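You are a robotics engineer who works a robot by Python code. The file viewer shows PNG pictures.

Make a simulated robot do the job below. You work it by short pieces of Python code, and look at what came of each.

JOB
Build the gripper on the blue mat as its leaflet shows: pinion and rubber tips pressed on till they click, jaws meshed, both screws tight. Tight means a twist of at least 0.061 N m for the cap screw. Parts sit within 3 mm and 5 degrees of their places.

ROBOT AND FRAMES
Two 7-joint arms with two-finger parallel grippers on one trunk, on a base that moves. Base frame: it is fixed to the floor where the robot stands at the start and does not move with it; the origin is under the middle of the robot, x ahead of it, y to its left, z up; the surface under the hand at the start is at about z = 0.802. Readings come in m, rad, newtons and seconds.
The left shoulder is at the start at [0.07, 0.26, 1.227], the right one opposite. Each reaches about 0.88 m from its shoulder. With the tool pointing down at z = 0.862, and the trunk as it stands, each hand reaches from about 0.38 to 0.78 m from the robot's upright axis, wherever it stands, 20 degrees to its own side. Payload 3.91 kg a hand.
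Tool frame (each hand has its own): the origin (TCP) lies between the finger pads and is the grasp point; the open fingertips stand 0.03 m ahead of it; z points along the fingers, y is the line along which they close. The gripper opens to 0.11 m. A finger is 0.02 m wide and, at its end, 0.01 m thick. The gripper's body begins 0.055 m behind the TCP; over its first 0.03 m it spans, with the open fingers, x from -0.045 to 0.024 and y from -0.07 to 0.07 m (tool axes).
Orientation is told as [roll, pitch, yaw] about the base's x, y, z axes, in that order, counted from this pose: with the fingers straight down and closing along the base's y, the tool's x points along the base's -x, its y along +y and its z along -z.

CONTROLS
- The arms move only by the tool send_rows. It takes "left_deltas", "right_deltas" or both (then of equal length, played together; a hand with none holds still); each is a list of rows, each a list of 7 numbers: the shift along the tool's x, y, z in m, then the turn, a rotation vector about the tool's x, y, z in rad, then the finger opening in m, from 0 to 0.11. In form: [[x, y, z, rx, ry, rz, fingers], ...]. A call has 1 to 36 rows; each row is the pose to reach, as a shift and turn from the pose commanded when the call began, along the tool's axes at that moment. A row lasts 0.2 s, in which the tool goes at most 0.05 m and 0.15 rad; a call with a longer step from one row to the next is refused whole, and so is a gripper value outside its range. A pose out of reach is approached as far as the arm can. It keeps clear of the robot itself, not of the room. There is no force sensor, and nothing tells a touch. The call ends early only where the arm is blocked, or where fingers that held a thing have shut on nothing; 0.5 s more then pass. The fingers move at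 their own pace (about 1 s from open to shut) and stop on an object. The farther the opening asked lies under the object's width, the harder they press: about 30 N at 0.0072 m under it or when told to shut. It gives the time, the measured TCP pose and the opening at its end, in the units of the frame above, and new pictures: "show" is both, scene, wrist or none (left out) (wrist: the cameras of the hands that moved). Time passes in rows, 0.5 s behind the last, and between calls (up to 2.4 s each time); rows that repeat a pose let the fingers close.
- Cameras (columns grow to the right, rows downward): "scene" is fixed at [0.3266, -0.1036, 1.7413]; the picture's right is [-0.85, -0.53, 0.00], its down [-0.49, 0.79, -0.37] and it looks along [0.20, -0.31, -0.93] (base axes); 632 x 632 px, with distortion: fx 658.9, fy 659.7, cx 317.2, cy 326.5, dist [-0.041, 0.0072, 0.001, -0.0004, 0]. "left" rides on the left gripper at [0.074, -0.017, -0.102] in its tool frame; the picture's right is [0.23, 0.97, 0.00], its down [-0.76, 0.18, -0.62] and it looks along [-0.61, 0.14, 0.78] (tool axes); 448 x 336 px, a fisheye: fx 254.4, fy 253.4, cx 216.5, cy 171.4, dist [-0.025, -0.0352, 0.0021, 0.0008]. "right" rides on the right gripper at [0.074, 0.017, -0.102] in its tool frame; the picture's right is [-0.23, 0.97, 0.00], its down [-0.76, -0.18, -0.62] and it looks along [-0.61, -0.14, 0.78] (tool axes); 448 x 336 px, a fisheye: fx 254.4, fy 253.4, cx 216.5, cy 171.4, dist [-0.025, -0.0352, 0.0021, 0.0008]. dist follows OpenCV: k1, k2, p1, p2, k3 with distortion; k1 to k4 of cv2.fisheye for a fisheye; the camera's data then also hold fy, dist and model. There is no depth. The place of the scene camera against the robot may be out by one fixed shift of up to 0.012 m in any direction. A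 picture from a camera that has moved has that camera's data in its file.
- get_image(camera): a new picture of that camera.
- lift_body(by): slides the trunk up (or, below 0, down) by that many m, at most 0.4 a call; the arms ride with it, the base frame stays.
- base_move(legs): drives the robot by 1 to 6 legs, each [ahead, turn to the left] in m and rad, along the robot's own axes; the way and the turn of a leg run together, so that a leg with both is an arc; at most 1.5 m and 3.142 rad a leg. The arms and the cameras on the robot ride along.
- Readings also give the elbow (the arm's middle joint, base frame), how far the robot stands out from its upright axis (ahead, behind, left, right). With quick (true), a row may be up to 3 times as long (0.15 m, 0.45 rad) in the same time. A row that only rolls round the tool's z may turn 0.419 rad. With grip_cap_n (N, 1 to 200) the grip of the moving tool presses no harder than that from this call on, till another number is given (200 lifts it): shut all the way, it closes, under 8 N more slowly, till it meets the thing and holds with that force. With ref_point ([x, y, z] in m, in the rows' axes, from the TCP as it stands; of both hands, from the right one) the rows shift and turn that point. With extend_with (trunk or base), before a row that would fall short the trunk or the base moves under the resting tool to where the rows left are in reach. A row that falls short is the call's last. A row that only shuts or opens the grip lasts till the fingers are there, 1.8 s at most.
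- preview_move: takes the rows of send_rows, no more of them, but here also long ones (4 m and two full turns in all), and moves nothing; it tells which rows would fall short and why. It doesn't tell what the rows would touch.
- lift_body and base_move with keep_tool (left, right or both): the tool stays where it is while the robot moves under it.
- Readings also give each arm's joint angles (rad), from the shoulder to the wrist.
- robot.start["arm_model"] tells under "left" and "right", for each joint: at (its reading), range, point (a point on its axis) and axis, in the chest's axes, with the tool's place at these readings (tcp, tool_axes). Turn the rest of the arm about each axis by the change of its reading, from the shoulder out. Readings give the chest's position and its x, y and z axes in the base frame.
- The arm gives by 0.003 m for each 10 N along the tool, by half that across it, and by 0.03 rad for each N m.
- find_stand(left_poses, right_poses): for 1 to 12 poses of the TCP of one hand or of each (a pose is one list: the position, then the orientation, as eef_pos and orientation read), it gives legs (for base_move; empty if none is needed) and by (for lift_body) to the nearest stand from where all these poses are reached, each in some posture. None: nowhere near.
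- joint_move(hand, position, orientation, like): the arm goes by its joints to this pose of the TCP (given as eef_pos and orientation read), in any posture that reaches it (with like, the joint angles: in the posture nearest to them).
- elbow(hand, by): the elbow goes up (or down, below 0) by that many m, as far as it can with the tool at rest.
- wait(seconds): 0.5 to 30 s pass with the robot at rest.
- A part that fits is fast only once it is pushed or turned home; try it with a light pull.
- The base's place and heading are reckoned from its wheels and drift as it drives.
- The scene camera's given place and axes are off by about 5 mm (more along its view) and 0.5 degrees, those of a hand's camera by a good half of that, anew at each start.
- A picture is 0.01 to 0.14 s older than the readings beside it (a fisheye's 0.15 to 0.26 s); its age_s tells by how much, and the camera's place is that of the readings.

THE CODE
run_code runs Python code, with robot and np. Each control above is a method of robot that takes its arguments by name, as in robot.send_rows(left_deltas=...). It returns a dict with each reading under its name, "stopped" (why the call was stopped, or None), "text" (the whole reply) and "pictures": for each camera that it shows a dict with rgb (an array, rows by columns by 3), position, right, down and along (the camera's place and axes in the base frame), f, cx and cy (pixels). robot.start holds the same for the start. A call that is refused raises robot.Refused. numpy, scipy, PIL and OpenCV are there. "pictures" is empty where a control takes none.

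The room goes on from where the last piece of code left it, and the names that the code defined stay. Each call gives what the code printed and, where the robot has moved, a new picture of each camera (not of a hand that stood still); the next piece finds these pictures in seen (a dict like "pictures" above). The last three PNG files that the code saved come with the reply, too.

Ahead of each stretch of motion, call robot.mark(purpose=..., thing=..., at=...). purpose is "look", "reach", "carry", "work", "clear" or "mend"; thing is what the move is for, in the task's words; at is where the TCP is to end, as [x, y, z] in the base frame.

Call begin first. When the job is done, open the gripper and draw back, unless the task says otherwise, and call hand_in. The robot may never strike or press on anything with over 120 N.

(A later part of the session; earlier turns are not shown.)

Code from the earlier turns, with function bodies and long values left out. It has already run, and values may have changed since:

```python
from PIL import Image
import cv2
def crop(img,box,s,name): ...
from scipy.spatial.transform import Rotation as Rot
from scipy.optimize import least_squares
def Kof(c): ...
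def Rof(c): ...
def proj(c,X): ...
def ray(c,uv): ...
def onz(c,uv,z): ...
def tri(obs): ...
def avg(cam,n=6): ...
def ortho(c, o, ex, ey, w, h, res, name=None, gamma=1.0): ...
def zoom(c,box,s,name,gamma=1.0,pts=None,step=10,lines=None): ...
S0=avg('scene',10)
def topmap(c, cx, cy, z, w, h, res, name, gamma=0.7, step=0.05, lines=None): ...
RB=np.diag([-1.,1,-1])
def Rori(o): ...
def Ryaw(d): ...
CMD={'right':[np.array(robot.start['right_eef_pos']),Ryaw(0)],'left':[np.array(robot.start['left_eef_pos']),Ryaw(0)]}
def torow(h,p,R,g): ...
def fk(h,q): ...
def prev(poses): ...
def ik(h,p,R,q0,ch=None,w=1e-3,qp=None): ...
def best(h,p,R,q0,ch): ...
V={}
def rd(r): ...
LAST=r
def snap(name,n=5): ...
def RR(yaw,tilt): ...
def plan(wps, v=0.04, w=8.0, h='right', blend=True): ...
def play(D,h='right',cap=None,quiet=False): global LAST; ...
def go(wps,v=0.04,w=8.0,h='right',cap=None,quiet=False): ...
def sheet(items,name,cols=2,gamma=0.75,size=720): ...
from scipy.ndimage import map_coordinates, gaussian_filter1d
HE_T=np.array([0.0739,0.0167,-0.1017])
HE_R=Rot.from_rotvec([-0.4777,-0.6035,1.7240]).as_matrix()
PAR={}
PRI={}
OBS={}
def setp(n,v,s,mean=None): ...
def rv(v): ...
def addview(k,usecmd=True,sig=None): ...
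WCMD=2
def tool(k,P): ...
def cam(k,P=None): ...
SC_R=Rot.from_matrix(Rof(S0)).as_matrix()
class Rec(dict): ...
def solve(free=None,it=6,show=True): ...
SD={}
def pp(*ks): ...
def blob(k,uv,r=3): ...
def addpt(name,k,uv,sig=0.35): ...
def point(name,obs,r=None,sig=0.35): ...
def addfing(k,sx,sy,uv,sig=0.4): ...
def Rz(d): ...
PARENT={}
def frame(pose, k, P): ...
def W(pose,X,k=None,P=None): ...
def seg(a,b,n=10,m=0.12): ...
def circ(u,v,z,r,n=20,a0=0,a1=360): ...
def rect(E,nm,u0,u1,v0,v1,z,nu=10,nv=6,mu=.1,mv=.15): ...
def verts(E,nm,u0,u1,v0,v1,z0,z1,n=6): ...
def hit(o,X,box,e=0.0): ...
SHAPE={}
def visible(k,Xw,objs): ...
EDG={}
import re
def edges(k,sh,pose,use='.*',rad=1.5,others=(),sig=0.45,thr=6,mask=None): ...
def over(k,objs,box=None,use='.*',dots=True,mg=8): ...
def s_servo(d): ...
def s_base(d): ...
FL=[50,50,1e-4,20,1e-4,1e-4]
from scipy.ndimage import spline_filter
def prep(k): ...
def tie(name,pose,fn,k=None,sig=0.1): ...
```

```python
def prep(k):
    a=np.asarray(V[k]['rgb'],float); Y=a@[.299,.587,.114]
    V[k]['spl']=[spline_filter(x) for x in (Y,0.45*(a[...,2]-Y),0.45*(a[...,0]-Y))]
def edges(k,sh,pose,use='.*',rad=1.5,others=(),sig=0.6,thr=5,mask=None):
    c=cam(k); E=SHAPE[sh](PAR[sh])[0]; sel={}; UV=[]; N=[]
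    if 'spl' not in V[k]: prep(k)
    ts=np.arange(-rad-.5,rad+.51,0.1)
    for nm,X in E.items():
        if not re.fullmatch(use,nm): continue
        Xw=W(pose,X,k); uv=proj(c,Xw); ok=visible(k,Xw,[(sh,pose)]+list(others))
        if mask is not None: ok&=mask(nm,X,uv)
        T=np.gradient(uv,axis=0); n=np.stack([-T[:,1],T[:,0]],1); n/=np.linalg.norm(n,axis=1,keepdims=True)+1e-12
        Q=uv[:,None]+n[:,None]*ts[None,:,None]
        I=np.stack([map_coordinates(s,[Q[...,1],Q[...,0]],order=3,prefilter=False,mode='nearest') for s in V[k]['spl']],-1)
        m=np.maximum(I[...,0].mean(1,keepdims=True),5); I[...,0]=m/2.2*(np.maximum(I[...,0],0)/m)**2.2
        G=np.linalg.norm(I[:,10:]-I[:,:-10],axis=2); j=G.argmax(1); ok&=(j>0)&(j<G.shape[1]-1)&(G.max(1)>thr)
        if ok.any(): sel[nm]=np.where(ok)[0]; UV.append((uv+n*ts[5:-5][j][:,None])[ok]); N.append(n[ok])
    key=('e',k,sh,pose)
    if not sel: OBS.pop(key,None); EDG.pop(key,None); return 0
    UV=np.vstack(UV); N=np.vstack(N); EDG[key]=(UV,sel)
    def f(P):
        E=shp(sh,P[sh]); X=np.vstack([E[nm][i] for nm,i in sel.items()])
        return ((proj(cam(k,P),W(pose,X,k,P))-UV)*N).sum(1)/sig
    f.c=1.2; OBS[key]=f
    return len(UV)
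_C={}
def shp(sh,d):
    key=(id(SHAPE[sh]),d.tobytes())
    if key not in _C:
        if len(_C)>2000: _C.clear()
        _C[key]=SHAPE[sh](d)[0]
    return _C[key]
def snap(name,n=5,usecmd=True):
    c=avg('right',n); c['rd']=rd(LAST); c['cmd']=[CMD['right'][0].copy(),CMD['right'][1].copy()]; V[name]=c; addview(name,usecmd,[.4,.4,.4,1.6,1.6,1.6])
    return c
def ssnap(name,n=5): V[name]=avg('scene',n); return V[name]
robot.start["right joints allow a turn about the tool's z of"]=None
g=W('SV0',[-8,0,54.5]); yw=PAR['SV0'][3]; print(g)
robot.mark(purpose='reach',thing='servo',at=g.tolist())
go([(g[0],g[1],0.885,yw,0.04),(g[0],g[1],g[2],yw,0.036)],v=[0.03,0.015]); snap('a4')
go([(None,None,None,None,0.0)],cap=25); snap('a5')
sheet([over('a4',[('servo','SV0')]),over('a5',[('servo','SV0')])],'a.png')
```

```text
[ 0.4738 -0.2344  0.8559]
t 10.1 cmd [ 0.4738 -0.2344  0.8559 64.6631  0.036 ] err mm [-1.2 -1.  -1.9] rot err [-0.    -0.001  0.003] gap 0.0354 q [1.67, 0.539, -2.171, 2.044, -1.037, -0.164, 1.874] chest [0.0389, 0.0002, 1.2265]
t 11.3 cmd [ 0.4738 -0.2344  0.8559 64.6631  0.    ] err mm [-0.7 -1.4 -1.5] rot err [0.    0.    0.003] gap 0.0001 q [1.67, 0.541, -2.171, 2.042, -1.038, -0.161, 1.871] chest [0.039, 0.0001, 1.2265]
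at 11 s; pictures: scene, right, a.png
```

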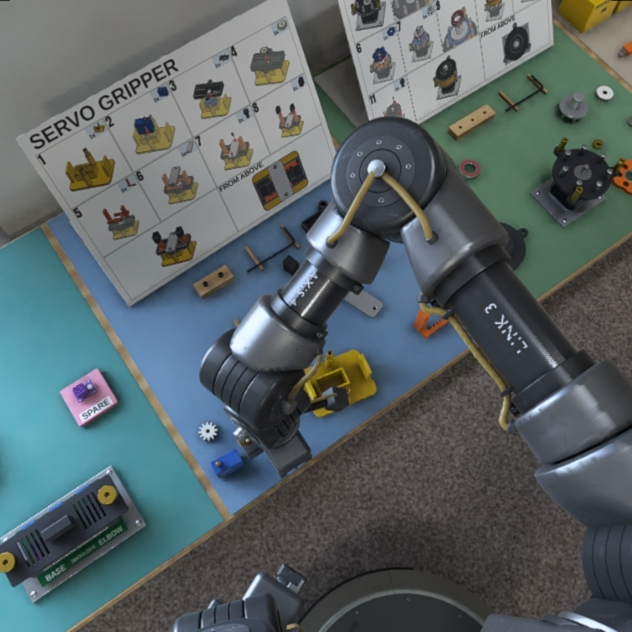

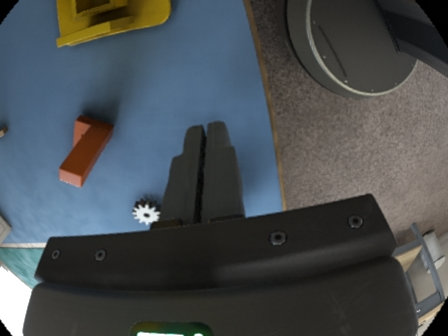

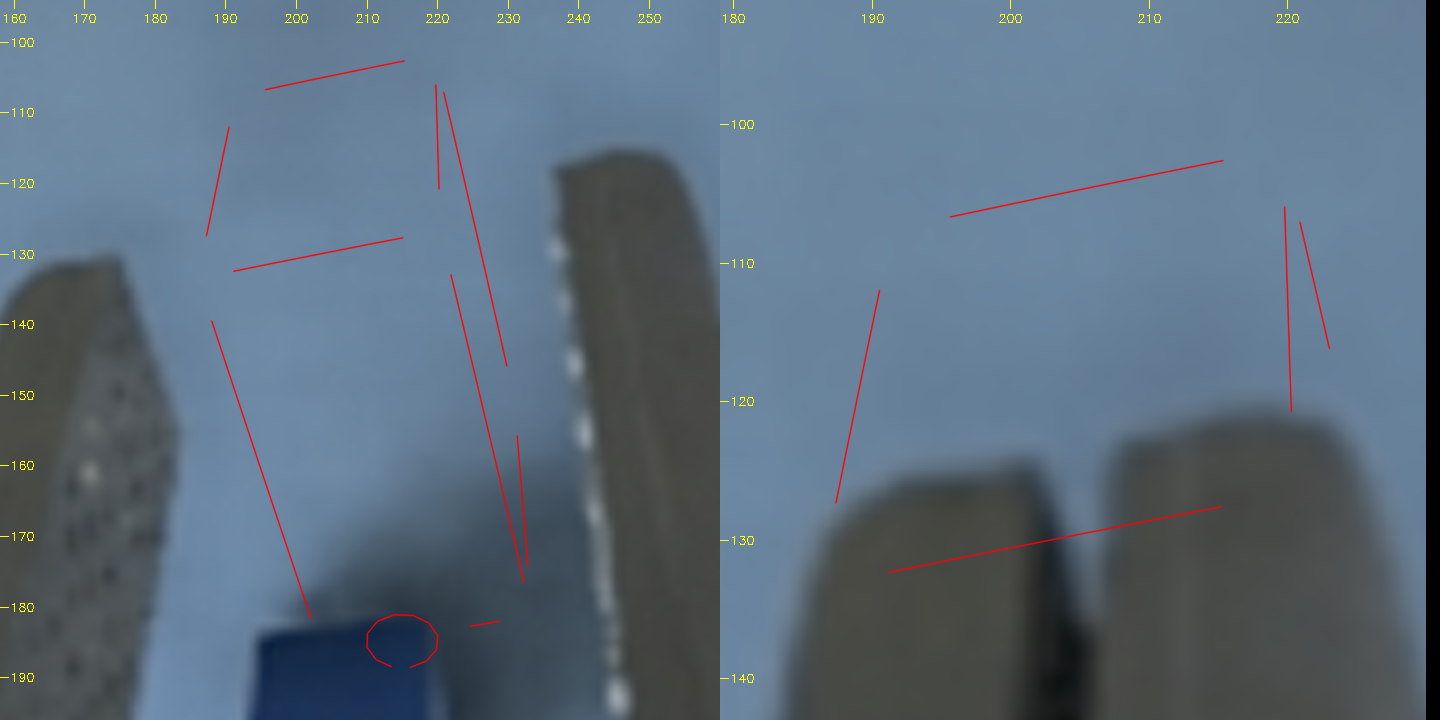

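```python
ssnap('S1')
sheet([('S1',(195,420,275,500)),('a4',(150,140,260,250))],'a.png')
d=np.abs(V['S1']['rgb']-S0['rgb']).mean(2); Image.fromarray(np.clip(d*4,0,255).astype(np.uint8)).resize((1264,1264)).save('b.png')
print(LAST['text'])
```

```text
t: 11.3
left_eef_pos: [0.3543, -0.0359, 1.0528]
left_orientation: [-0.001, 0.0, 0.001]
left_finger_gap: 0.1099
left_joint angles: [2.096, -0.15, -1.721, 2.136, -1.093, 0.316, -2.389]
left_elbow: [0.4312, 0.1734, 1.4088]
right_eef_pos: [0.4731, -0.2358, 0.8544]
right_orientation: [0.0, 0.0, 1.132]
right_finger_gap: 0.0001
right_joint angles: [1.67, 0.541, -2.171, 2.042, -1.038, -0.161, 1.871]
right_elbow: [0.4456, -0.434, 1.2433]
right joints allow a turn about the tool's z of: [1.047, -4.887]
trunk travel left (down, up): [-0.737, 0.203]
robot x, y, heading: [0.0387, -0.0001, -0.002]
stands out: [0.499, 0.284, 0.325, 0.511]
chest position: [0.039, 0.0001, 1.2265]
chest axes: [[1.0, 0.0003, -0.0001], [-0.0003, 1.0, 0.0001], [0.0001, -0.0001, 1.0]]
at 11 s; pictures: a.png, b.png
```

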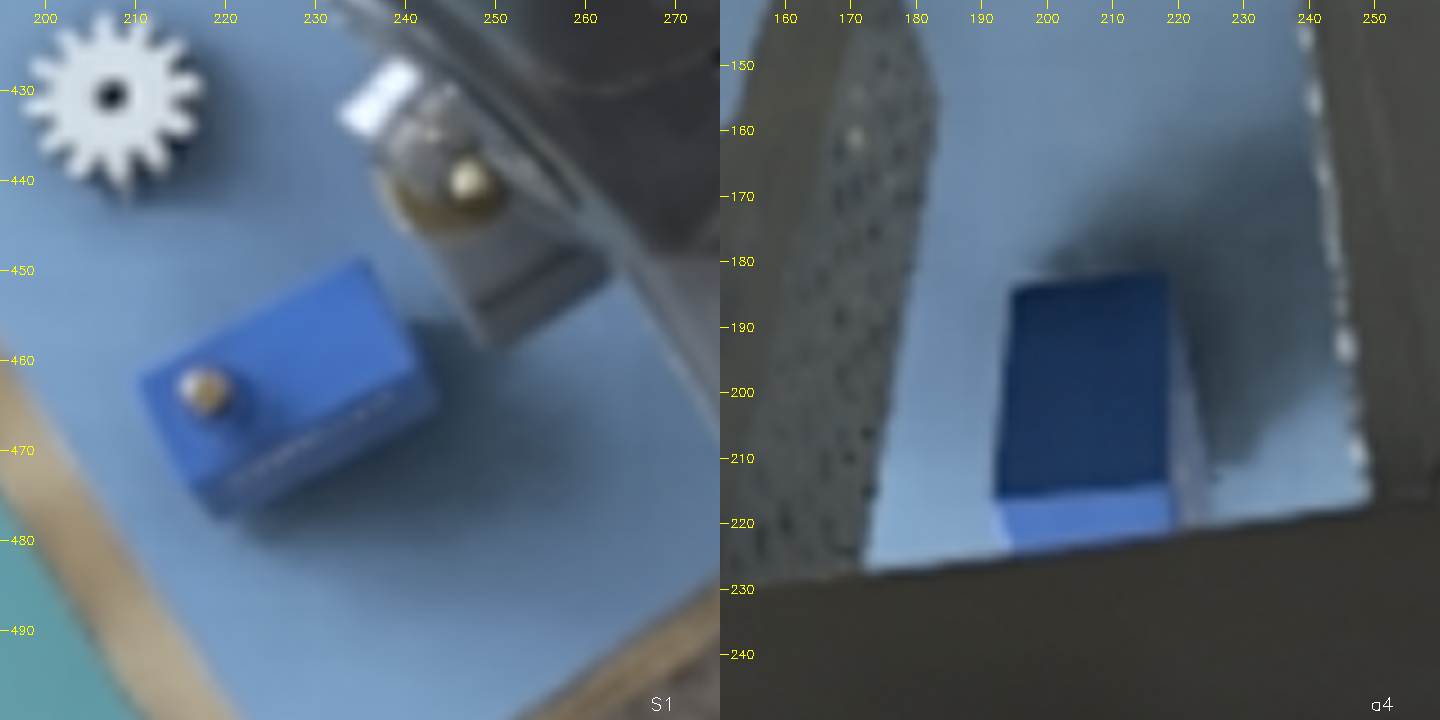

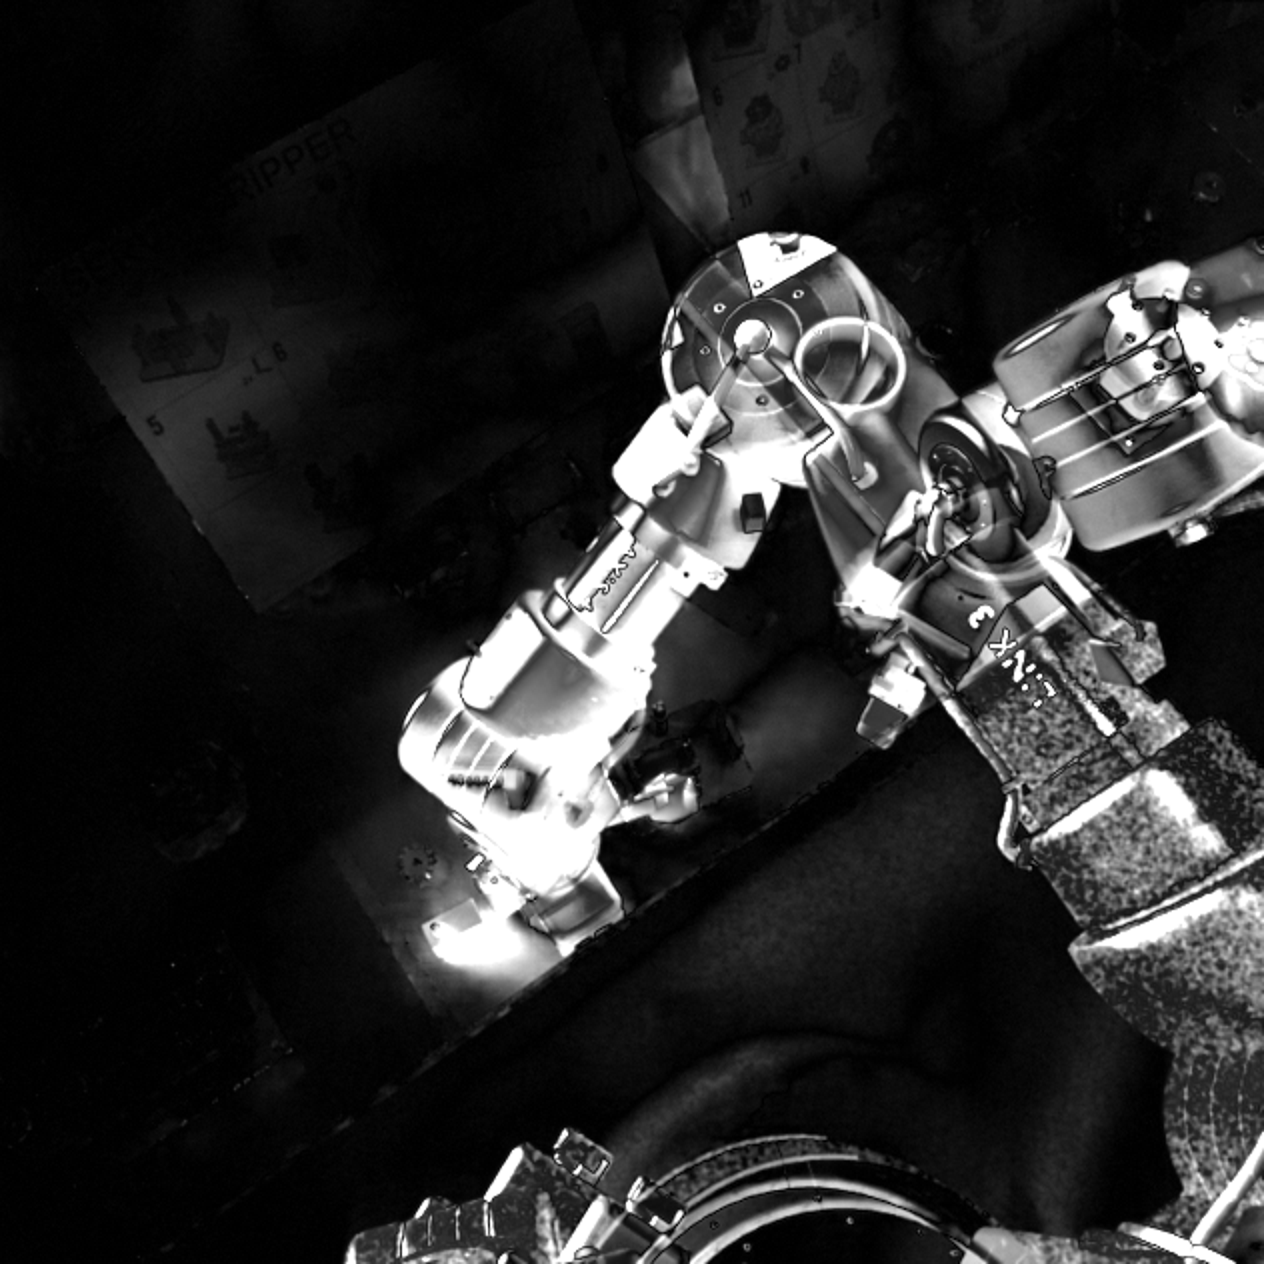

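```python
X=onz(cam('S1'),[(210,461.8),(235.5,448),(242,460),(216.5,474)],0.836); m=X.mean(0); d=X[0]+X[3]-X[1]-X[2]; print(m,np.degrees(np.arctan2(d[1],d[0])))
setp('SV1',[m[0]*1e3,m[1]*1e3,0,np.degrees(np.arctan2(d[1],d[0])),0,0],FL)
for k in ('a1','a2','a3'): PRI['v_'+k][1][:]=[.5,.5,.5,1.8,1.8,1.8]
addview('a4',False,[.5,.5,.5,1.8,1.8,1.8]); addview('a5',False,[.5,.5,.5,1.8,1.8,1.8])
addfing('a4',1,-1,(175,129.8)); addfing('a4',-1,-1,(183.8,155.3),.6); addfing('a4',1,1,(236.2,117.6))
print(proj(cam('a5'),PAR['pin']*1e-3))
point('pin',dict(a5=proj(cam('a5'),PAR['pin']*1e-3)[0]),r=3)
for rad in (2,1.5,1.2,1.0):
    for k in ('S0','start','start2','a1','a2','a3','a4','a5'):
        edges(k,'base','B0','(plt|pin|pout|wall|hole).*',min(rad,1.5),sig=.6 if k.startswith('a') else .8)
        if k not in ('a4','a5'): edges(k,'servo','SV0','(top|bot|ver).*' if not k.startswith('a') else 'top.*|botu-|ver--',rad,sig=.6 if k.startswith('a') else .8)
    edges('S1','servo','SV1','top.*',rad); edges('a4','servo','SV1','top.*|bot.*|ver.*',rad)
    solve()
pp(*PAR)
sheet([over('a4',[('base','B0')]),over('a5',[('base','B0')]),over('S1',[('servo','SV1')]),over('a4',[('servo','SV1')])],'a.png')
def vrep(ks):
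    for k in ks:
        c=V[k]; p,R=tool(k,PAR); Rc=Rot.from_matrix(Rof(c)).as_matrix()@HE_R.T
        t,Rf,_=fk('right',c['rd']['q']); t=c['rd']['cha'].T@t+c['rd']['ch']
        print(k,'minus cmd: fit',((p-c['cmd'][0])*1e3).round(1),'rd',((c['rd']['p']-c['cmd'][0])*1e3).round(1),'cam',((c['position']-Rc@HE_T-c['cmd'][0])*1e3).round(1),'fk',((t-c['cmd'][0])*1e3).round(1),'rot',(Rot.from_matrix(R@c['cmd'][1].T).as_rotvec()*1e3).round(1))
vrep(['a1','a2','a3','a4','a5'])
```

```text
[ 0.5195 -0.175   0.836 ] 61.440035287255654
[[146.9801 216.3837]]
rms 0.43 n 1274
rms 0.44 n 1264
rms 0.41 n 1301
rms 0.4 n 1301
he [  0.83   4.75   1.38   0.69  -1.38 -10.57] +- [0.4  0.32 0.75 2.19 2.3  2.08]
sc [-2.96  2.01 10.38 -3.65 -3.36  1.4 ] +- [3.85 3.42 3.16 3.73 4.05 2.3 ]
kin [-0.02  0.   -0.19  0.04] +- [0.42 0.1  0.45 0.45]
v_start2 [ 0.99 -0.12 -0.4  -0.4  -1.15 -0.98] +- [0.48 0.47 0.5  1.6  1.65 1.51]
v_a1 [-0.78  0.12 -0.08 -0.02  1.28  1.78] +- [0.33 0.33 0.34 1.36 1.44 1.17]
v_a2 [ 0.12  0.62 -0.23 -0.69  0.88  0.39] +- [0.26 0.26 0.3  1.42 1.49 1.14]
v_a3 [ 0.54 -0.87  0.05 -0.53 -0.66 -2.31] +- [0.29 0.28 0.35 1.61 1.69 1.42]
v_start [-1.89  0.73  0.26  0.85  0.05  0.  ] +- [0.69 0.67 0.5  1.35 1.4  2.01]
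post1 [ 478.56 -379.93  858.16] +- [0.49 0.34 0.83]
post2 [ 428.58 -345.75  858.16] +- [0.4  0.32 0.83]
shaft [ 482.14 -218.21  847.57] +- [0.5  0.62 1.04]
pin [ 574.19 -199.11  808.7 ] +- [0.83 0.69 1.09]
ch1 [ 528.24 -501.73  804.33] +- [1.03 0.81 1.64]
ch2 [ 467.48 -496.63  804.53] +- [1.01 0.93 2.28]
frh [ 605.65 -600.65  799.71] +- [1.8  1.66 2.52]
sc1 [ 711.07 -386.46  817.73] +- [1.67 0.83 1.67]
sc2 [ 699.89 -412.22  817.86] +- [1.67 0.87 1.7 ]
fing [ 9.55 29.33  0.6 ] +- [0.11 0.62 0.15]
mat [800.7] +- [0.78]
servo [39.47 19.41 35.76 10.   46.87  2.9 ] +- [0.24 0.14 0.38 0.51 0.79 2.  ]
base [101.18  77.05   3.25   9.93  41.48  21.49   2.65  24.29  43.97   4.83  16.09  40.91  30.31  57.47   3.8 ] +- [0.34 0.26 0.61 0.09 0.19 0.15 0.09 0.57 0.12 0.11 0.1  0.55 0.13 0.61 3.  ]
B0 [ 453.57 -362.8     0.     55.65    0.      0.  ] +- [0.42 0.31 0.   0.14 0.   0.  ]
SV0 [ 477.82 -227.23    0.     64.89    0.      0.  ] +- [0.43 0.45 0.   0.35 0.   0.  ]
v_a4 [-0.28  0.03  0.23  0.64 -0.54  0.43] +- [0.31 0.29 0.37 1.63 1.72 1.53]
v_a5 [-0.17  0.13  0.44  0.44 -1.06  0.32] +- [0.31 0.29 0.39 1.65 1.7  1.54]
SV1 [ 519.98 -174.77    0.     61.3     0.      0.  ] +- [0.58 0.63 0.   0.63 0.   0.  ]
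a1 minus cmd: fit [-0.9 -0.1 -0.2] rd [-0.4 -0.1  0.1] cam [-0.3 -0.7 -0.5] fk [-0.7 -0.1  0.2] rot [-1.5  1.6  3.5]
a2 minus cmd: fit [ 0.   0.4 -0.2] rd [ 0.2 -0.6  0.3] cam [-0.6 -0.3 -0.2] fk [-1.1 -0.  -0. ] rot [-0.7 -0.7 -0.7]
a3 minus cmd: fit [ 0.4 -0.6 -0.1] rd [-0.4  0.3 -0.6] cam [-0.3  0.8 -0.2] fk [-0.3  0.7 -0.6] rot [-1.3 -1.2 -3.9]
a4 minus cmd: fit [-1.1 -0.6 -1.1] rd [-1.2 -1.  -1.9] cam [-0.4 -0.2 -0.9] fk [-0.5  0.7 -1. ] rot [ 0.7 -1.1  3.7]
a5 minus cmd: fit [-1.  -0.7 -0.5] rd [-0.7 -1.4 -1.5] cam [-0.9 -0.3 -0.4] fk [-0.3 -0.4 -1.1] rot [ 1.1 -0.3  4.4]
at 11 s; pictures: a.png
```

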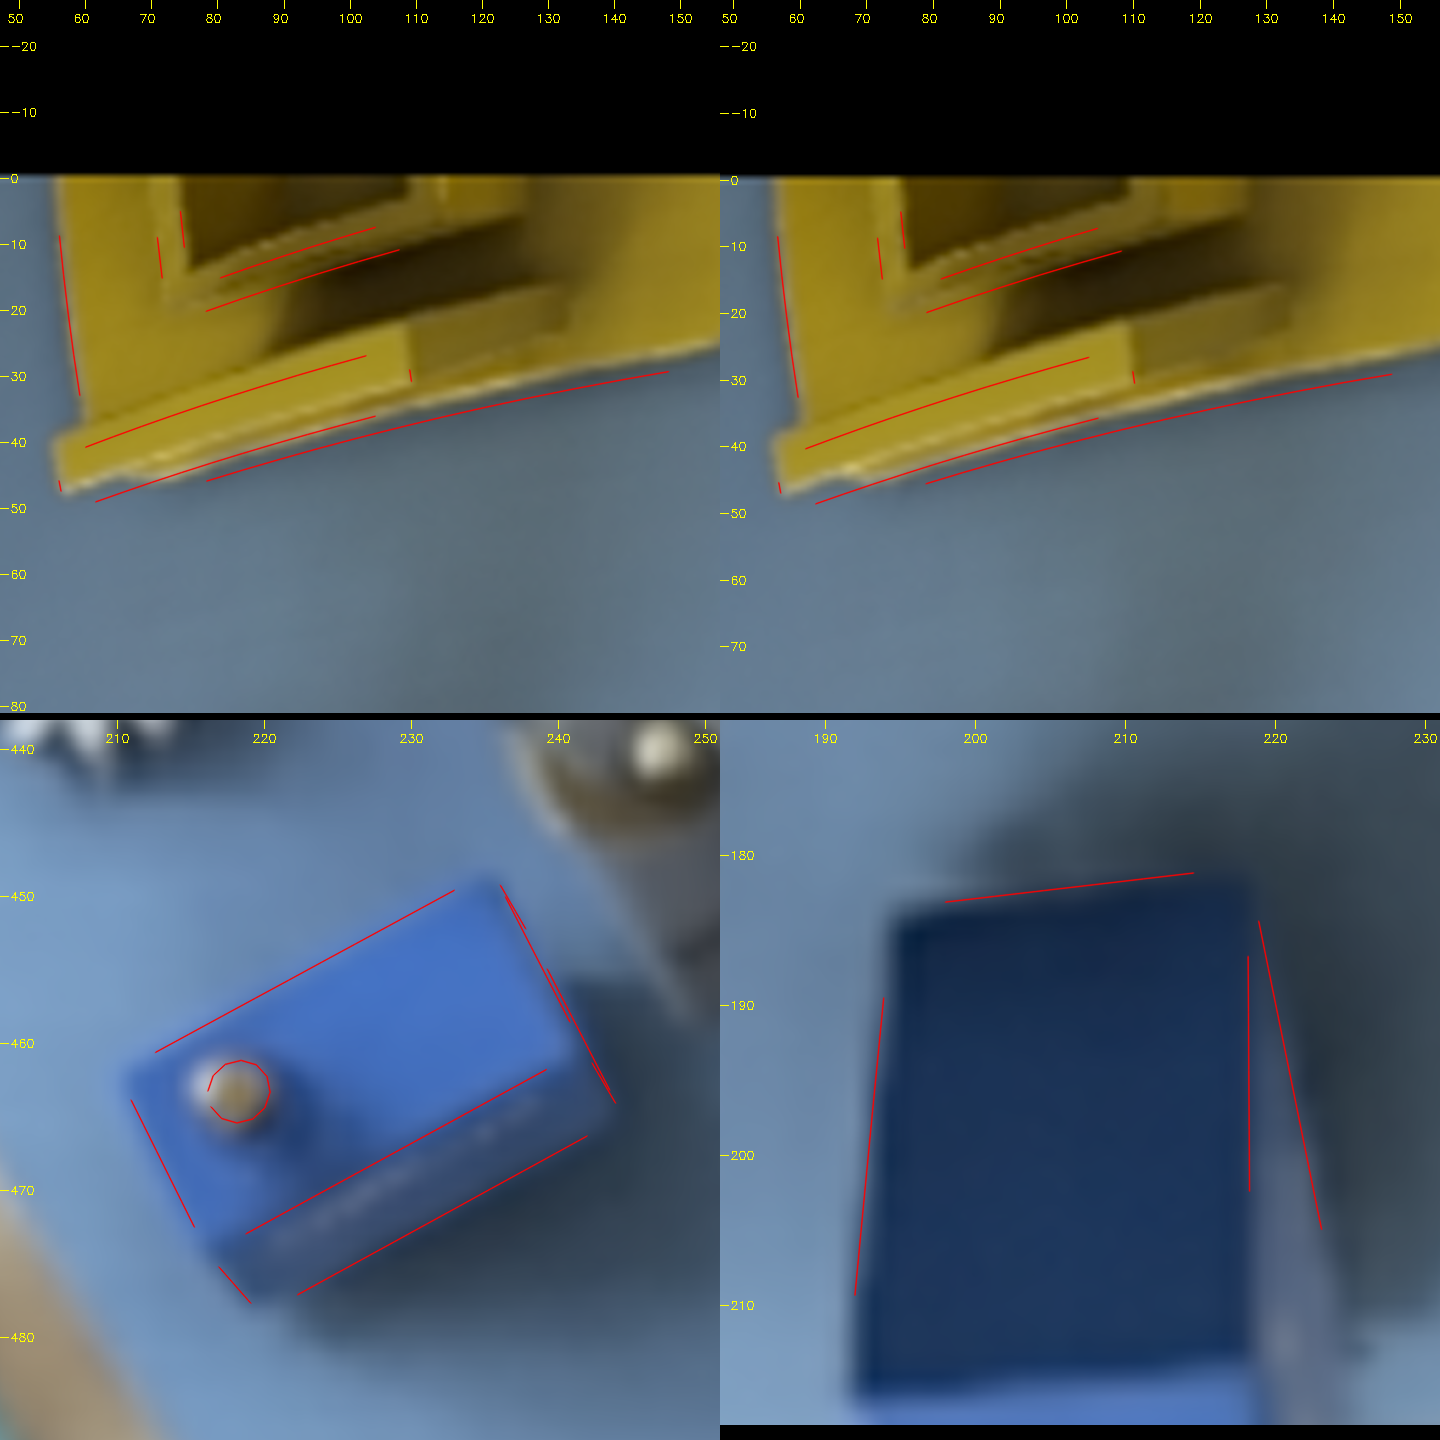

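```python
VS=[1.0,1.0,.7,6,6,6]
def tool(k,P):
    d=P['v_'+k]*1e-3; dR=rv(d[3:]); R=V[k]['tR']; arm=R[:,2]*0.10
    return V[k]['tp']+d[:3]+dR@arm-arm, dR@R
for k in ('start2','a1','a2','a3','a4','a5'): PRI['v_'+k][1][:]=VS
PRI['v_start'][1][:]=[2,2,.7,6,6,7]
for k in ('a4','a5'): OBS.pop(('e',k,'base','B0'))
def mpt(k,pose,fn,uv,name,sig=0.5):
    uv=np.array(uv,float)
    OBS[('m',k,name)]=lambda P:(proj(cam(k,P),W(pose,fn(P) if callable(fn) else fn,k,P))[0]-uv)/sig
    OBS[('m',k,name)].c=4
for k,dx in (('a4',0),('a5',1)):
    mpt(k,'B0',lambda P:[P['base'][8]-P['base'][9]/2,P['base'][10],P['base'][11]],(108.8+dx,20.8),'w1',.7)
    mpt(k,'B0',lambda P:[P['base'][8]+P['base'][9]/2,-P['base'][10],P['base'][11]],(56+dx,47.8),'w2',.7)
point('pin',dict(a5=(146.5,213.5)),r=3); OBS[('pt','pin','a5')].c=6
solve()
for rad in (1.5,1.2,1.0):
    for k in ('S0','start','start2','a1','a2','a3','a4','a5'):
        edges(k,'base','B0','(plt|pin|pout|wall|hole).*',min(rad,1.5),sig=.6 if k.startswith('a') else .8)
        if k not in ('a4','a5'): edges(k,'servo','SV0','(top|bot|ver).*' if not k.startswith('a') else 'top.*|botu-|ver--',rad,sig=.6 if k.startswith('a') else .8)
    edges('S1','servo','SV1','top.*',rad); edges('a4','servo','SV1','top.*|bot.*|ver.*',rad)
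    solve()
pp(*PAR)
sheet([over('a4',[('base','B0')]),over('a3',[('base','B0')]),over('a3',[('servo','SV0')]),over('a4',[('servo','SV1')])],'a.png')
vrep(['a1','a2','a3','a4','a5'])
```

```text
rms 0.39 n 1257
rms 0.42 n 1332
rms 0.4 n 1358
rms 0.39 n 1366
he [  0.3    4.74   2.08   0.38   0.35 -10.77] +- [0.48 0.45 0.8  2.85 3.06 2.37]
sc [-1.59 -0.16  6.85 -2.91 -1.92  1.06] +- [3.9  3.5  3.56 3.85 4.14 3.11]
kin [-0.06  0.01  0.04  0.07] +- [0.44 0.1  0.46 0.46]
v_start2 [ 1.24  0.14 -0.79  0.03 -1.32 -1.36] +- [0.86 0.82 0.6  2.97 3.17 2.81]
v_a1 [-0.93 -0.19  0.11  1.66  0.95  2.48] +- [0.65 0.62 0.43 2.71 2.94 2.45]
v_a2 [-0.16  0.23  0.13  0.41  1.57  0.54] +- [0.57 0.56 0.38 2.82 2.97 2.43]
v_a3 [-0.2  -0.86  0.24 -3.11 -2.17 -7.75] +- [0.7  0.68 0.44 3.51 3.84 2.99]
v_start [-1.25 -0.06  0.21  3.3   0.17  0.97] +- [1.24 1.13 0.6  3.14 3.5  2.94]
post1 [ 477.68 -379.93  859.02] +- [0.76 0.59 0.88]
post2 [ 427.99 -346.05  859.03] +- [0.65 0.57 0.88]
shaft [ 481.4  -219.21  848.21] +- [0.75 0.82 1.06]
pin [ 572.69 -200.21  810.24] +- [1.04 0.93 1.12]
ch1 [ 526.96 -501.04  805.43] +- [1.27 0.99 1.73]
ch2 [ 466.61 -495.98  805.65] +- [1.22 1.09 2.33]
frh [ 603.96 -599.37  800.6 ] +- [2.04 1.81 2.61]
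sc1 [ 708.99 -386.54  818.21] +- [1.86 1.06 1.75]
sc2 [ 697.85 -412.17  818.38] +- [1.86 1.08 1.78]
fing [ 9.51 29.71  0.49] +- [0.12 0.63 0.16]
mat [801.59] +- [0.81]
servo [39.18 19.28 35.61  9.97 46.62  2.9 ] +- [0.26 0.14 0.39 0.5  0.79 2.  ]
base [100.45  76.53   3.49   9.86  41.19  21.29   2.67  24.36  43.7    4.8   16.04  40.77  30.11  57.44   3.8 ] +- [0.4  0.3  0.67 0.09 0.2  0.16 0.08 0.6  0.15 0.08 0.11 0.58 0.14 0.64 3.  ]
B0 [ 452.83 -362.95    0.     55.76    0.      0.  ] +- [0.69 0.57 0.   0.18 0.   0.  ]
SV0 [ 477.08 -228.19    0.     64.82    0.      0.  ] +- [0.7  0.7  0.   0.37 0.   0.  ]
v_a4 [0.12 0.29 0.15 0.77 0.08 2.35] +- [0.63 0.61 0.47 3.37 3.8  3.11]
v_a5 [ 0.27  0.41  0.13  0.52 -1.93  1.02] +- [0.62 0.61 0.52 3.44 3.8  3.16]
SV1 [ 519.19 -175.72    0.     61.18    0.      0.  ] +- [0.86 0.87 0.   0.63 0.   0.  ]
a1 minus cmd: fit [-1.2 -0.2  0. ] rd [-0.4 -0.1  0.1] cam [-0.3 -0.7 -0.5] fk [-0.7 -0.1  0.2] rot [0.2 1.2 4.3]
a2 minus cmd: fit [-0.4  0.   0.1] rd [ 0.2 -0.6  0.3] cam [-0.6 -0.3 -0.2] fk [-1.1 -0.  -0. ] rot [ 0.4  0.  -0.6]
a3 minus cmd: fit [-0.2 -0.9  0. ] rd [-0.4  0.3 -0.6] cam [-0.3  0.8 -0.2] fk [-0.3  0.7 -0.6] rot [-3.8 -2.7 -9.3]
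a4 minus cmd: fit [-0.7 -0.2 -1.2] rd [-1.2 -1.  -1.9] cam [-0.4 -0.2 -0.9] fk [-0.5  0.7 -1. ] rot [ 0.9 -0.5  5.6]
a5 minus cmd: fit [-0.3 -0.4 -0.8] rd [-0.7 -1.4 -1.5] cam [-0.9 -0.3 -0.4] fk [-0.3 -0.4 -1.1] rot [ 1.1 -1.2  5.1]
at 11 s; pictures: a.png
```

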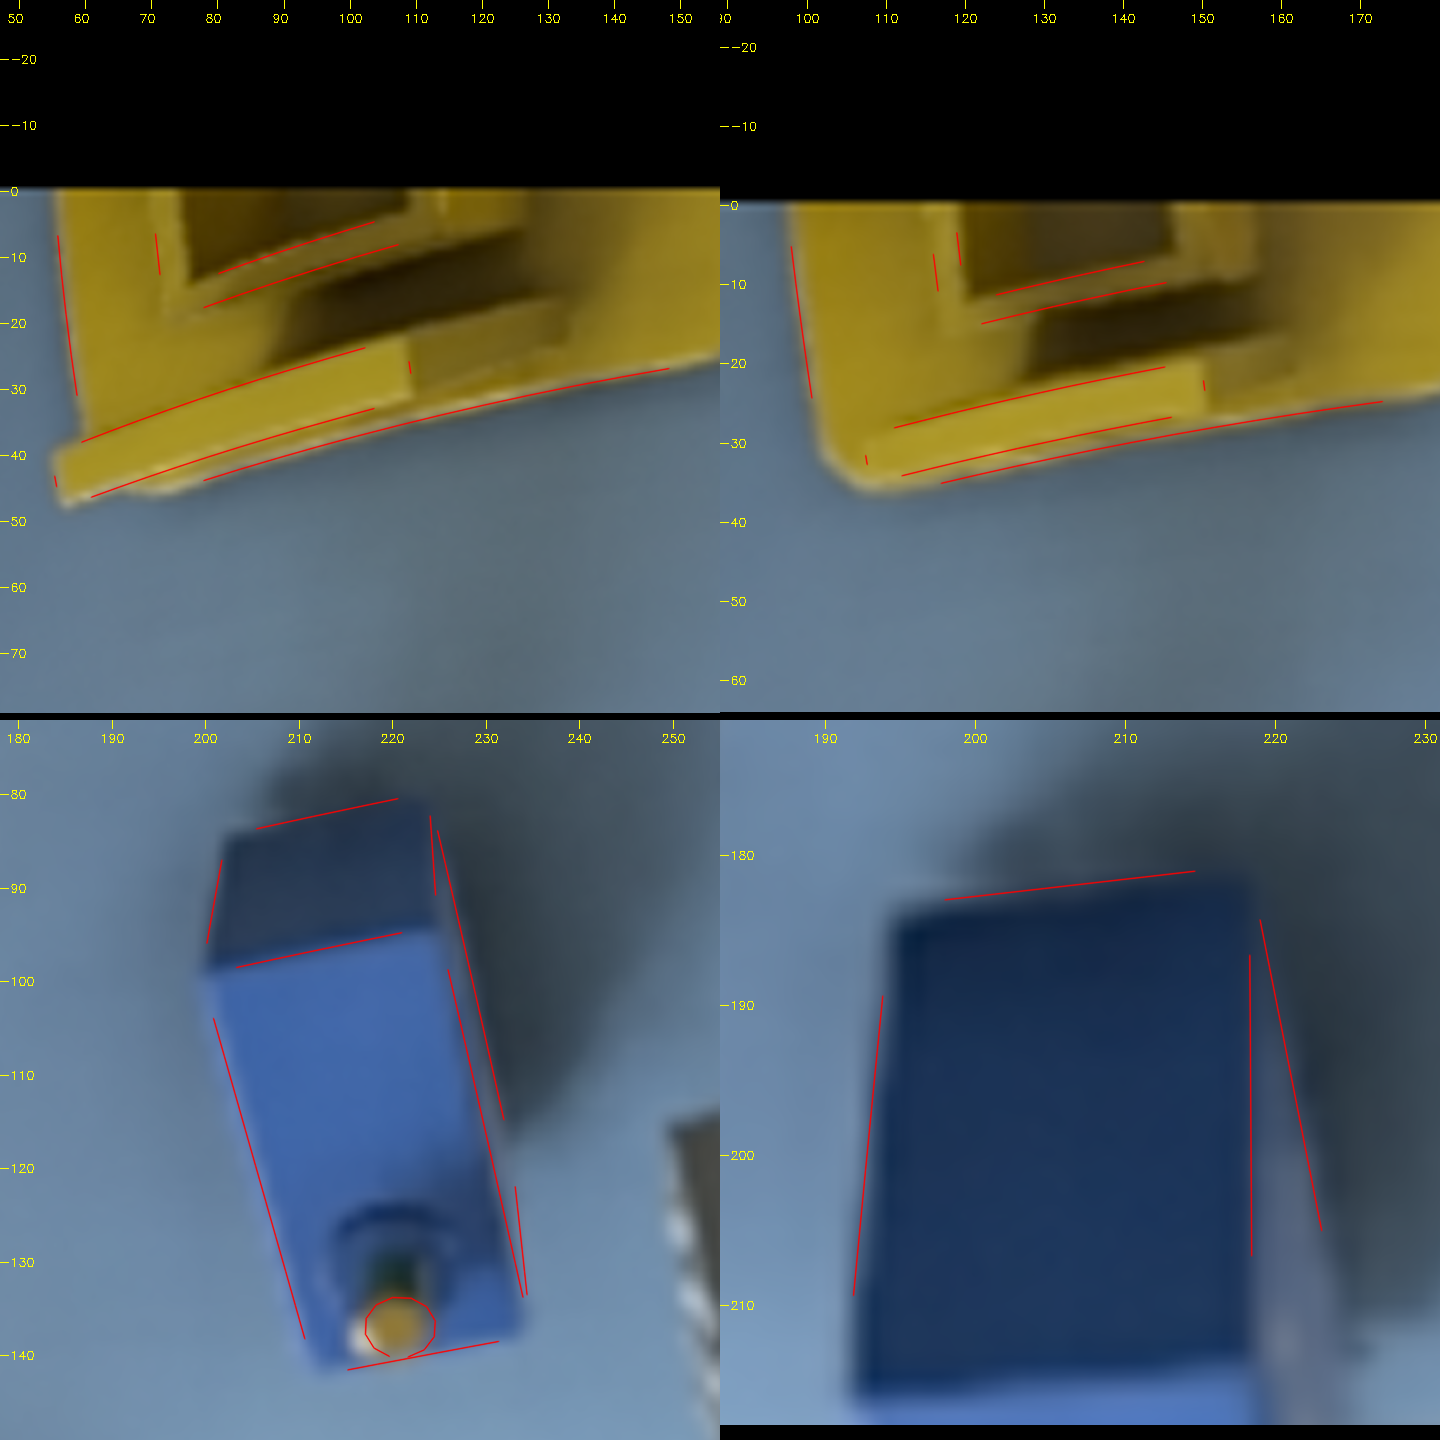

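```python
VS=[.7,.7,.6,3,3,7]
for k in ('a1','a2','a3','a4','a5'): PRI['v_'+k][1][:]=VS
WCMD=0.7
def snap(name,n=5,usecmd=True):
    c=avg('right',n); c['rd']=rd(LAST); c['cmd']=[CMD['right'][0].copy(),CMD['right'][1].copy()]; V[name]=c; addview(name,usecmd,VS)
    return c
g=W('SV1',[-8,0,55.5]); m=W('SV1',[-42,0,56]); yw=PAR['SV1'][3]; print(g)
robot.mark(purpose='mend',thing='servo',at=g.tolist())
D=plan([(m[0],m[1],m[2],yw,0.04),(g[0],g[1],g[2],yw,0.04)],v=[0.008,0.012]); D[:,4]=0.04
play(D); c=snap('a6')
uv=proj(cam('a6'),W('SV1',[-8,0,35.6]))[0]; col=c['rgb'][int(uv[1]),int(uv[0])]; print(col)
sheet([over('a6',[('servo','SV1')],mg=25)],'a.png',cols=1)
```

```text
[ 0.5153 -0.1827  0.8571]
t 13.4 cmd [ 0.5153 -0.1827  0.8571 61.1824  0.04  ] err mm [ 0.9  0.  -0.7] rot err [ 0.     0.002 -0.001] gap 0.0399 q [1.651, 0.387, -2.128, 1.855, -1.044, -0.066, 1.934] chest [0.0391, -0.0, 1.2286]
[ 37.2  67.  128.2]
at 13 s; pictures: scene, right, a.png
```

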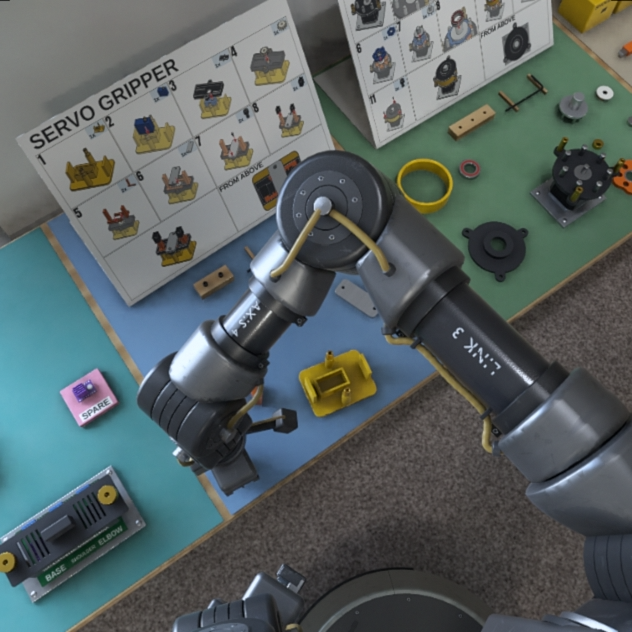

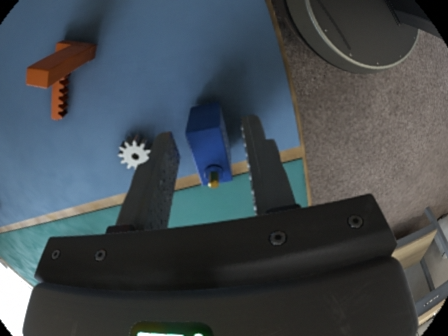

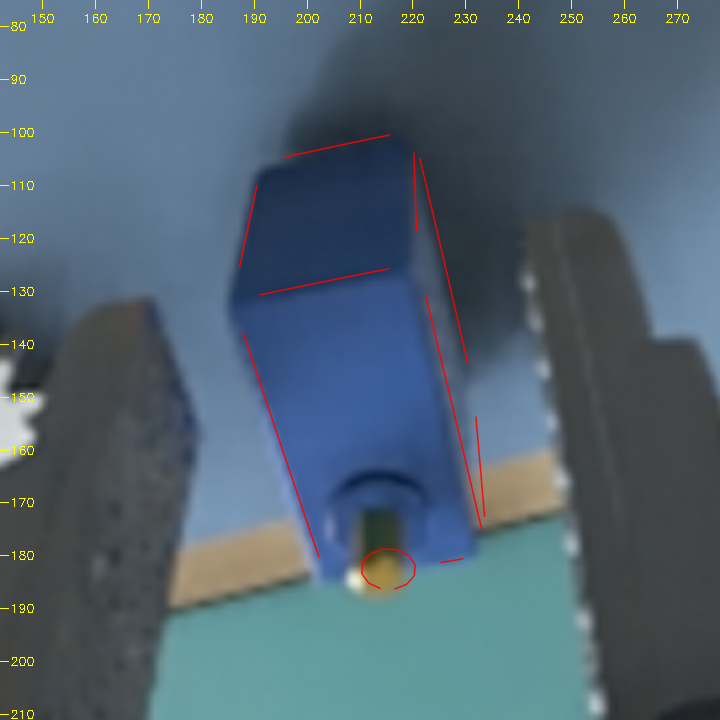

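```python
robot.mark(purpose='reach',thing='servo',at=g.tolist())
r=go([(None,None,None,None,0.0)],cap=25); snap('a7')
assert 0.015<r['right_finger_gap']<0.022
t=W('B0',[18,0,24.4+8+55]); yw=PAR['B0'][3]+180
robot.mark(purpose='carry',thing='servo',at=W('B0',[18,0,59]).tolist())
go([(g[0]-0.002,g[1]-0.004,0.885,66),(g[0]-0.015,g[1]-0.04,0.93,105),(t[0]+0.003,t[1]+0.008,0.93,yw-5),(t[0],t[1],0.915,yw),(t[0],t[1],t[2],yw)],v=[0.02,0.04,0.04,0.02,0.012],w=8.4)
snap('a8')
PARENT['SVh']='hand'; setp('SVh',[8,0,-55,0,0,0],[3,1,1.5,2,.5,1])
sheet([over('a7',[('servo','SVh')],mg=20),over('a8',[('servo','SVh'),('base','B0')])],'a.png')
```

```text
t 14.6 cmd [ 0.5153 -0.1827  0.8571 61.1824  0.    ] err mm [1.4 0.7 0.3] rot err [ 0.     0.002 -0.001] gap 0.0191 q [1.653, 0.387, -2.128, 1.855, -1.044, -0.065, 1.932] chest [0.039, -0.0001, 1.2287]
t 20.1 cmd [  0.463   -0.3481   0.889  235.7636   0.    ] err mm [-0.6  0.4 -0.6] rot err [ 0.002 -0.     0.   ] gap 0.0191 q [1.744, 0.892, -2.128, 2.107, -1.148, -0.115, -1.384] chest [0.0395, -0.0004, 1.2247]
at 20 s; pictures: scene, right, a.png
```

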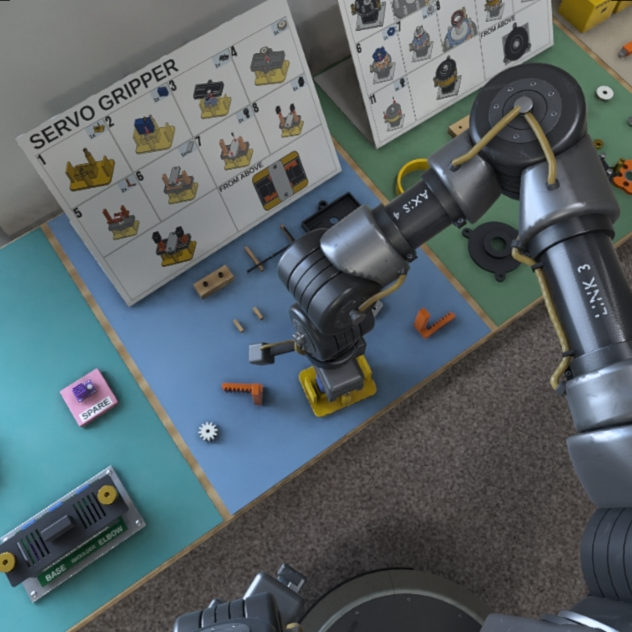

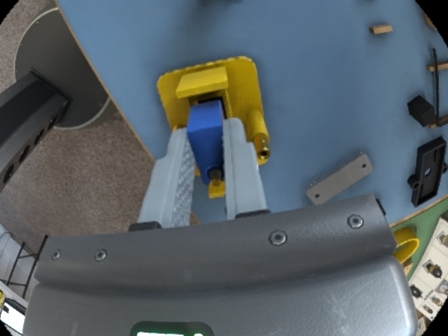

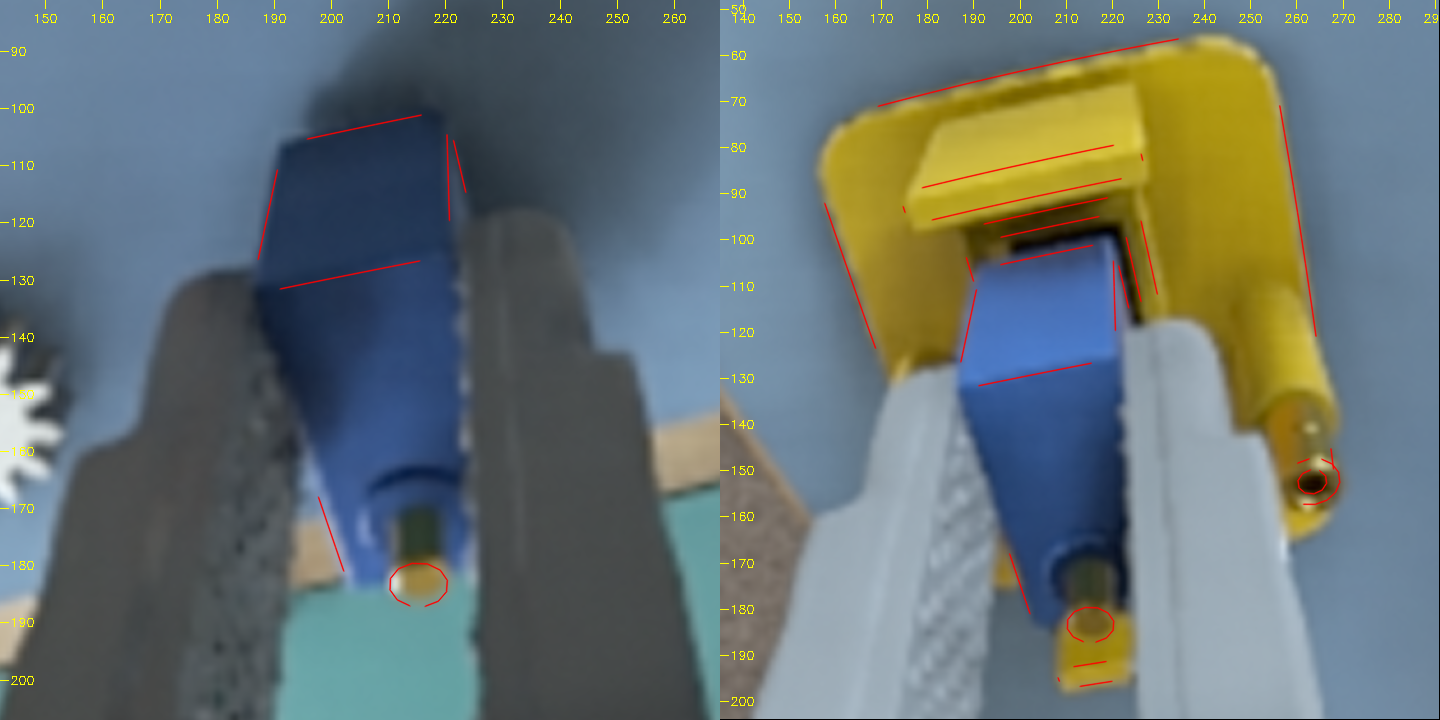

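```python
def auto(k,names,r=3,sig=.4,lim=3):
    for n in names:
        X=PAR[n][None]*1e-3
        if not visible(k,X,[])[0]: continue
        uv=proj(cam(k),X)[0]
        try: b=blob(k,uv,r+1); b=blob(k,b,r)
        except Exception as e: continue
        if np.linalg.norm(b-uv)<lim: addpt(n,k,b,sig); print(k,n,(b-uv).round(1))
auto('a8',['ch1','ch2']); auto('a6',['pin']); auto('a7',['pin']); addpt('post1','a8',(263.7,152.8))
mpt('a6','SV1',lambda P:[P['servo'][3],0,P['servo'][4]],(212.9,184.2),'sh',.5)
mpt('a7','SVh',lambda P:[P['servo'][3],0,P['servo'][4]],(215.2,182.3),'sh',.5)
mpt('a8','SVh',lambda P:[P['servo'][3],0,P['servo'][4]],(215.2,182.6),'sh',.8)
OBS['svz']=lambda P:(W('SVh',[[-20,0,0],[20,0,0]],'a7',P)[:,2]*1e3-P['mat'][0])/0.15
solve()
for rad in (1.8,1.2,1.0):
    edges('a6','servo','SV1','top.*|botu-|ver--',rad); edges('a7','servo','SVh','top.*|botu-|ver--',rad); edges('a8','servo','SVh','topu-|botu-|ver-.',rad)
    edges('a8','base','B0','(plt|wall).*',rad,others=[('servo','SVh')]); solve()
pp('he','fing','mat','servo','base','B0','SVh','v_a8'); vrep(['a1','a2','a3','a4','a5','a6','a7','a8'])
def rel(pose,ref,k,X=(0,0,0)):
    t,R=frame(pose,k,PAR); t0,R0_=frame(ref,k,PAR)
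    return (R0_.T@(t+R@np.array(X,float)-t0)).round(2),Rot.from_matrix(R0_.T@R).as_euler('ZYX',degrees=True).round(2)
print(rel('SVh','B0','a8'))
sheet([over('a6',[('servo','SV1')],mg=20),over('a8',[('servo','SVh'),('base','B0')]),('a8',(290,130,390,230)),('a8',(348,80,448,220))],'a.png')
```

```text
a8 ch1 [-0.5  1.9]
a7 pin [-0.3  0.4]
rms 0.39 n 1380
rms 0.41 n 1504
rms 0.41 n 1510
rms 0.41 n 1510
he [  1.01   4.7    1.79  -0.49  -2.3  -11.38] +- [0.35 0.33 0.72 2.33 2.51 2.21]
fing [ 9.58 29.74  0.63] +- [0.11 0.59 0.14]
mat [801.85] +- [0.67]
servo [39.07 19.51 35.58  9.38 47.7   2.9 ] +- [0.22 0.12 0.32 0.47 0.66 2.  ]
base [100.65  76.5    3.49   9.88  41.22  21.31   2.67  24.43  43.66   4.75  16.02  40.99  30.17  57.29   3.8 ] +- [0.31 0.26 0.58 0.09 0.19 0.15 0.08 0.55 0.12 0.07 0.09 0.53 0.12 0.57 3.  ]
B0 [ 452.78 -363.25    0.     55.78    0.      0.  ] +- [0.4  0.36 0.   0.16 0.   0.  ]
SVh [  7.45   0.01 -55.6    1.01  -0.15   0.07] +- [0.42 0.28 0.74 0.51 0.4  0.25]
v_a8 [ 0.19  0.67  0.42  0.12 -0.36  1.63] +- [0.53 0.47 0.37 2.28 2.28 3.43]
a1 minus cmd: fit [-1.1 -0.4 -0.1] rd [-0.4 -0.1  0.1] cam [-0.3 -0.7 -0.5] fk [-0.7 -0.1  0.2] rot [-1.6  2.   3.7]
a2 minus cmd: fit [-0.4 -0.1  0.1] rd [ 0.2 -0.6  0.3] cam [-0.6 -0.3 -0.2] fk [-1.1 -0.  -0. ] rot [-1.1 -0.4 -1.2]
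a3 minus cmd: fit [ 0.  -1.1  0.1] rd [-0.4  0.3 -0.6] cam [-0.3  0.8 -0.2] fk [-0.3  0.7 -0.6] rot [-4.  -1.9 -9.5]
a4 minus cmd: fit [-0.5 -0.3 -1.3] rd [-1.2 -1.  -1.9] cam [-0.4 -0.2 -0.9] fk [-0.5  0.7 -1. ] rot [ 1.  -0.9  5.8]
a5 minus cmd: fit [-0.2 -0.4 -0.8] rd [-0.7 -1.4 -1.5] cam [-0.9 -0.3 -0.4] fk [-0.3 -0.4 -1.1] rot [ 1.4 -0.9  5.4]
a6 minus cmd: fit [-0.2  0.2 -0.5] rd [ 0.9  0.  -0.7] cam [0.  0.7 0.1] fk [-0.8  0.3 -1.7] rot [ 1.7  2.8 -1.7]
a7 minus cmd: fit [0.3 0.4 0.4] rd [1.4 0.7 0.3] cam [-0.7  0.5  1.3] fk [-0.3  0.3 -0.8] rot [ 1.3  1.7 -0.6]
a8 minus cmd: fit [-0.4  0.5  0.1] rd [-0.6  0.4 -0.6] cam [-1.1 -0.8 -0.4] fk [-1.5  0.5 -0.4] rot [ 1.5 -0.6  2.4]
(array([11.14,  0.74, 31.59]), array([-178.87,    0.16,   -0.17]))
at 20 s; pictures: a.png
```

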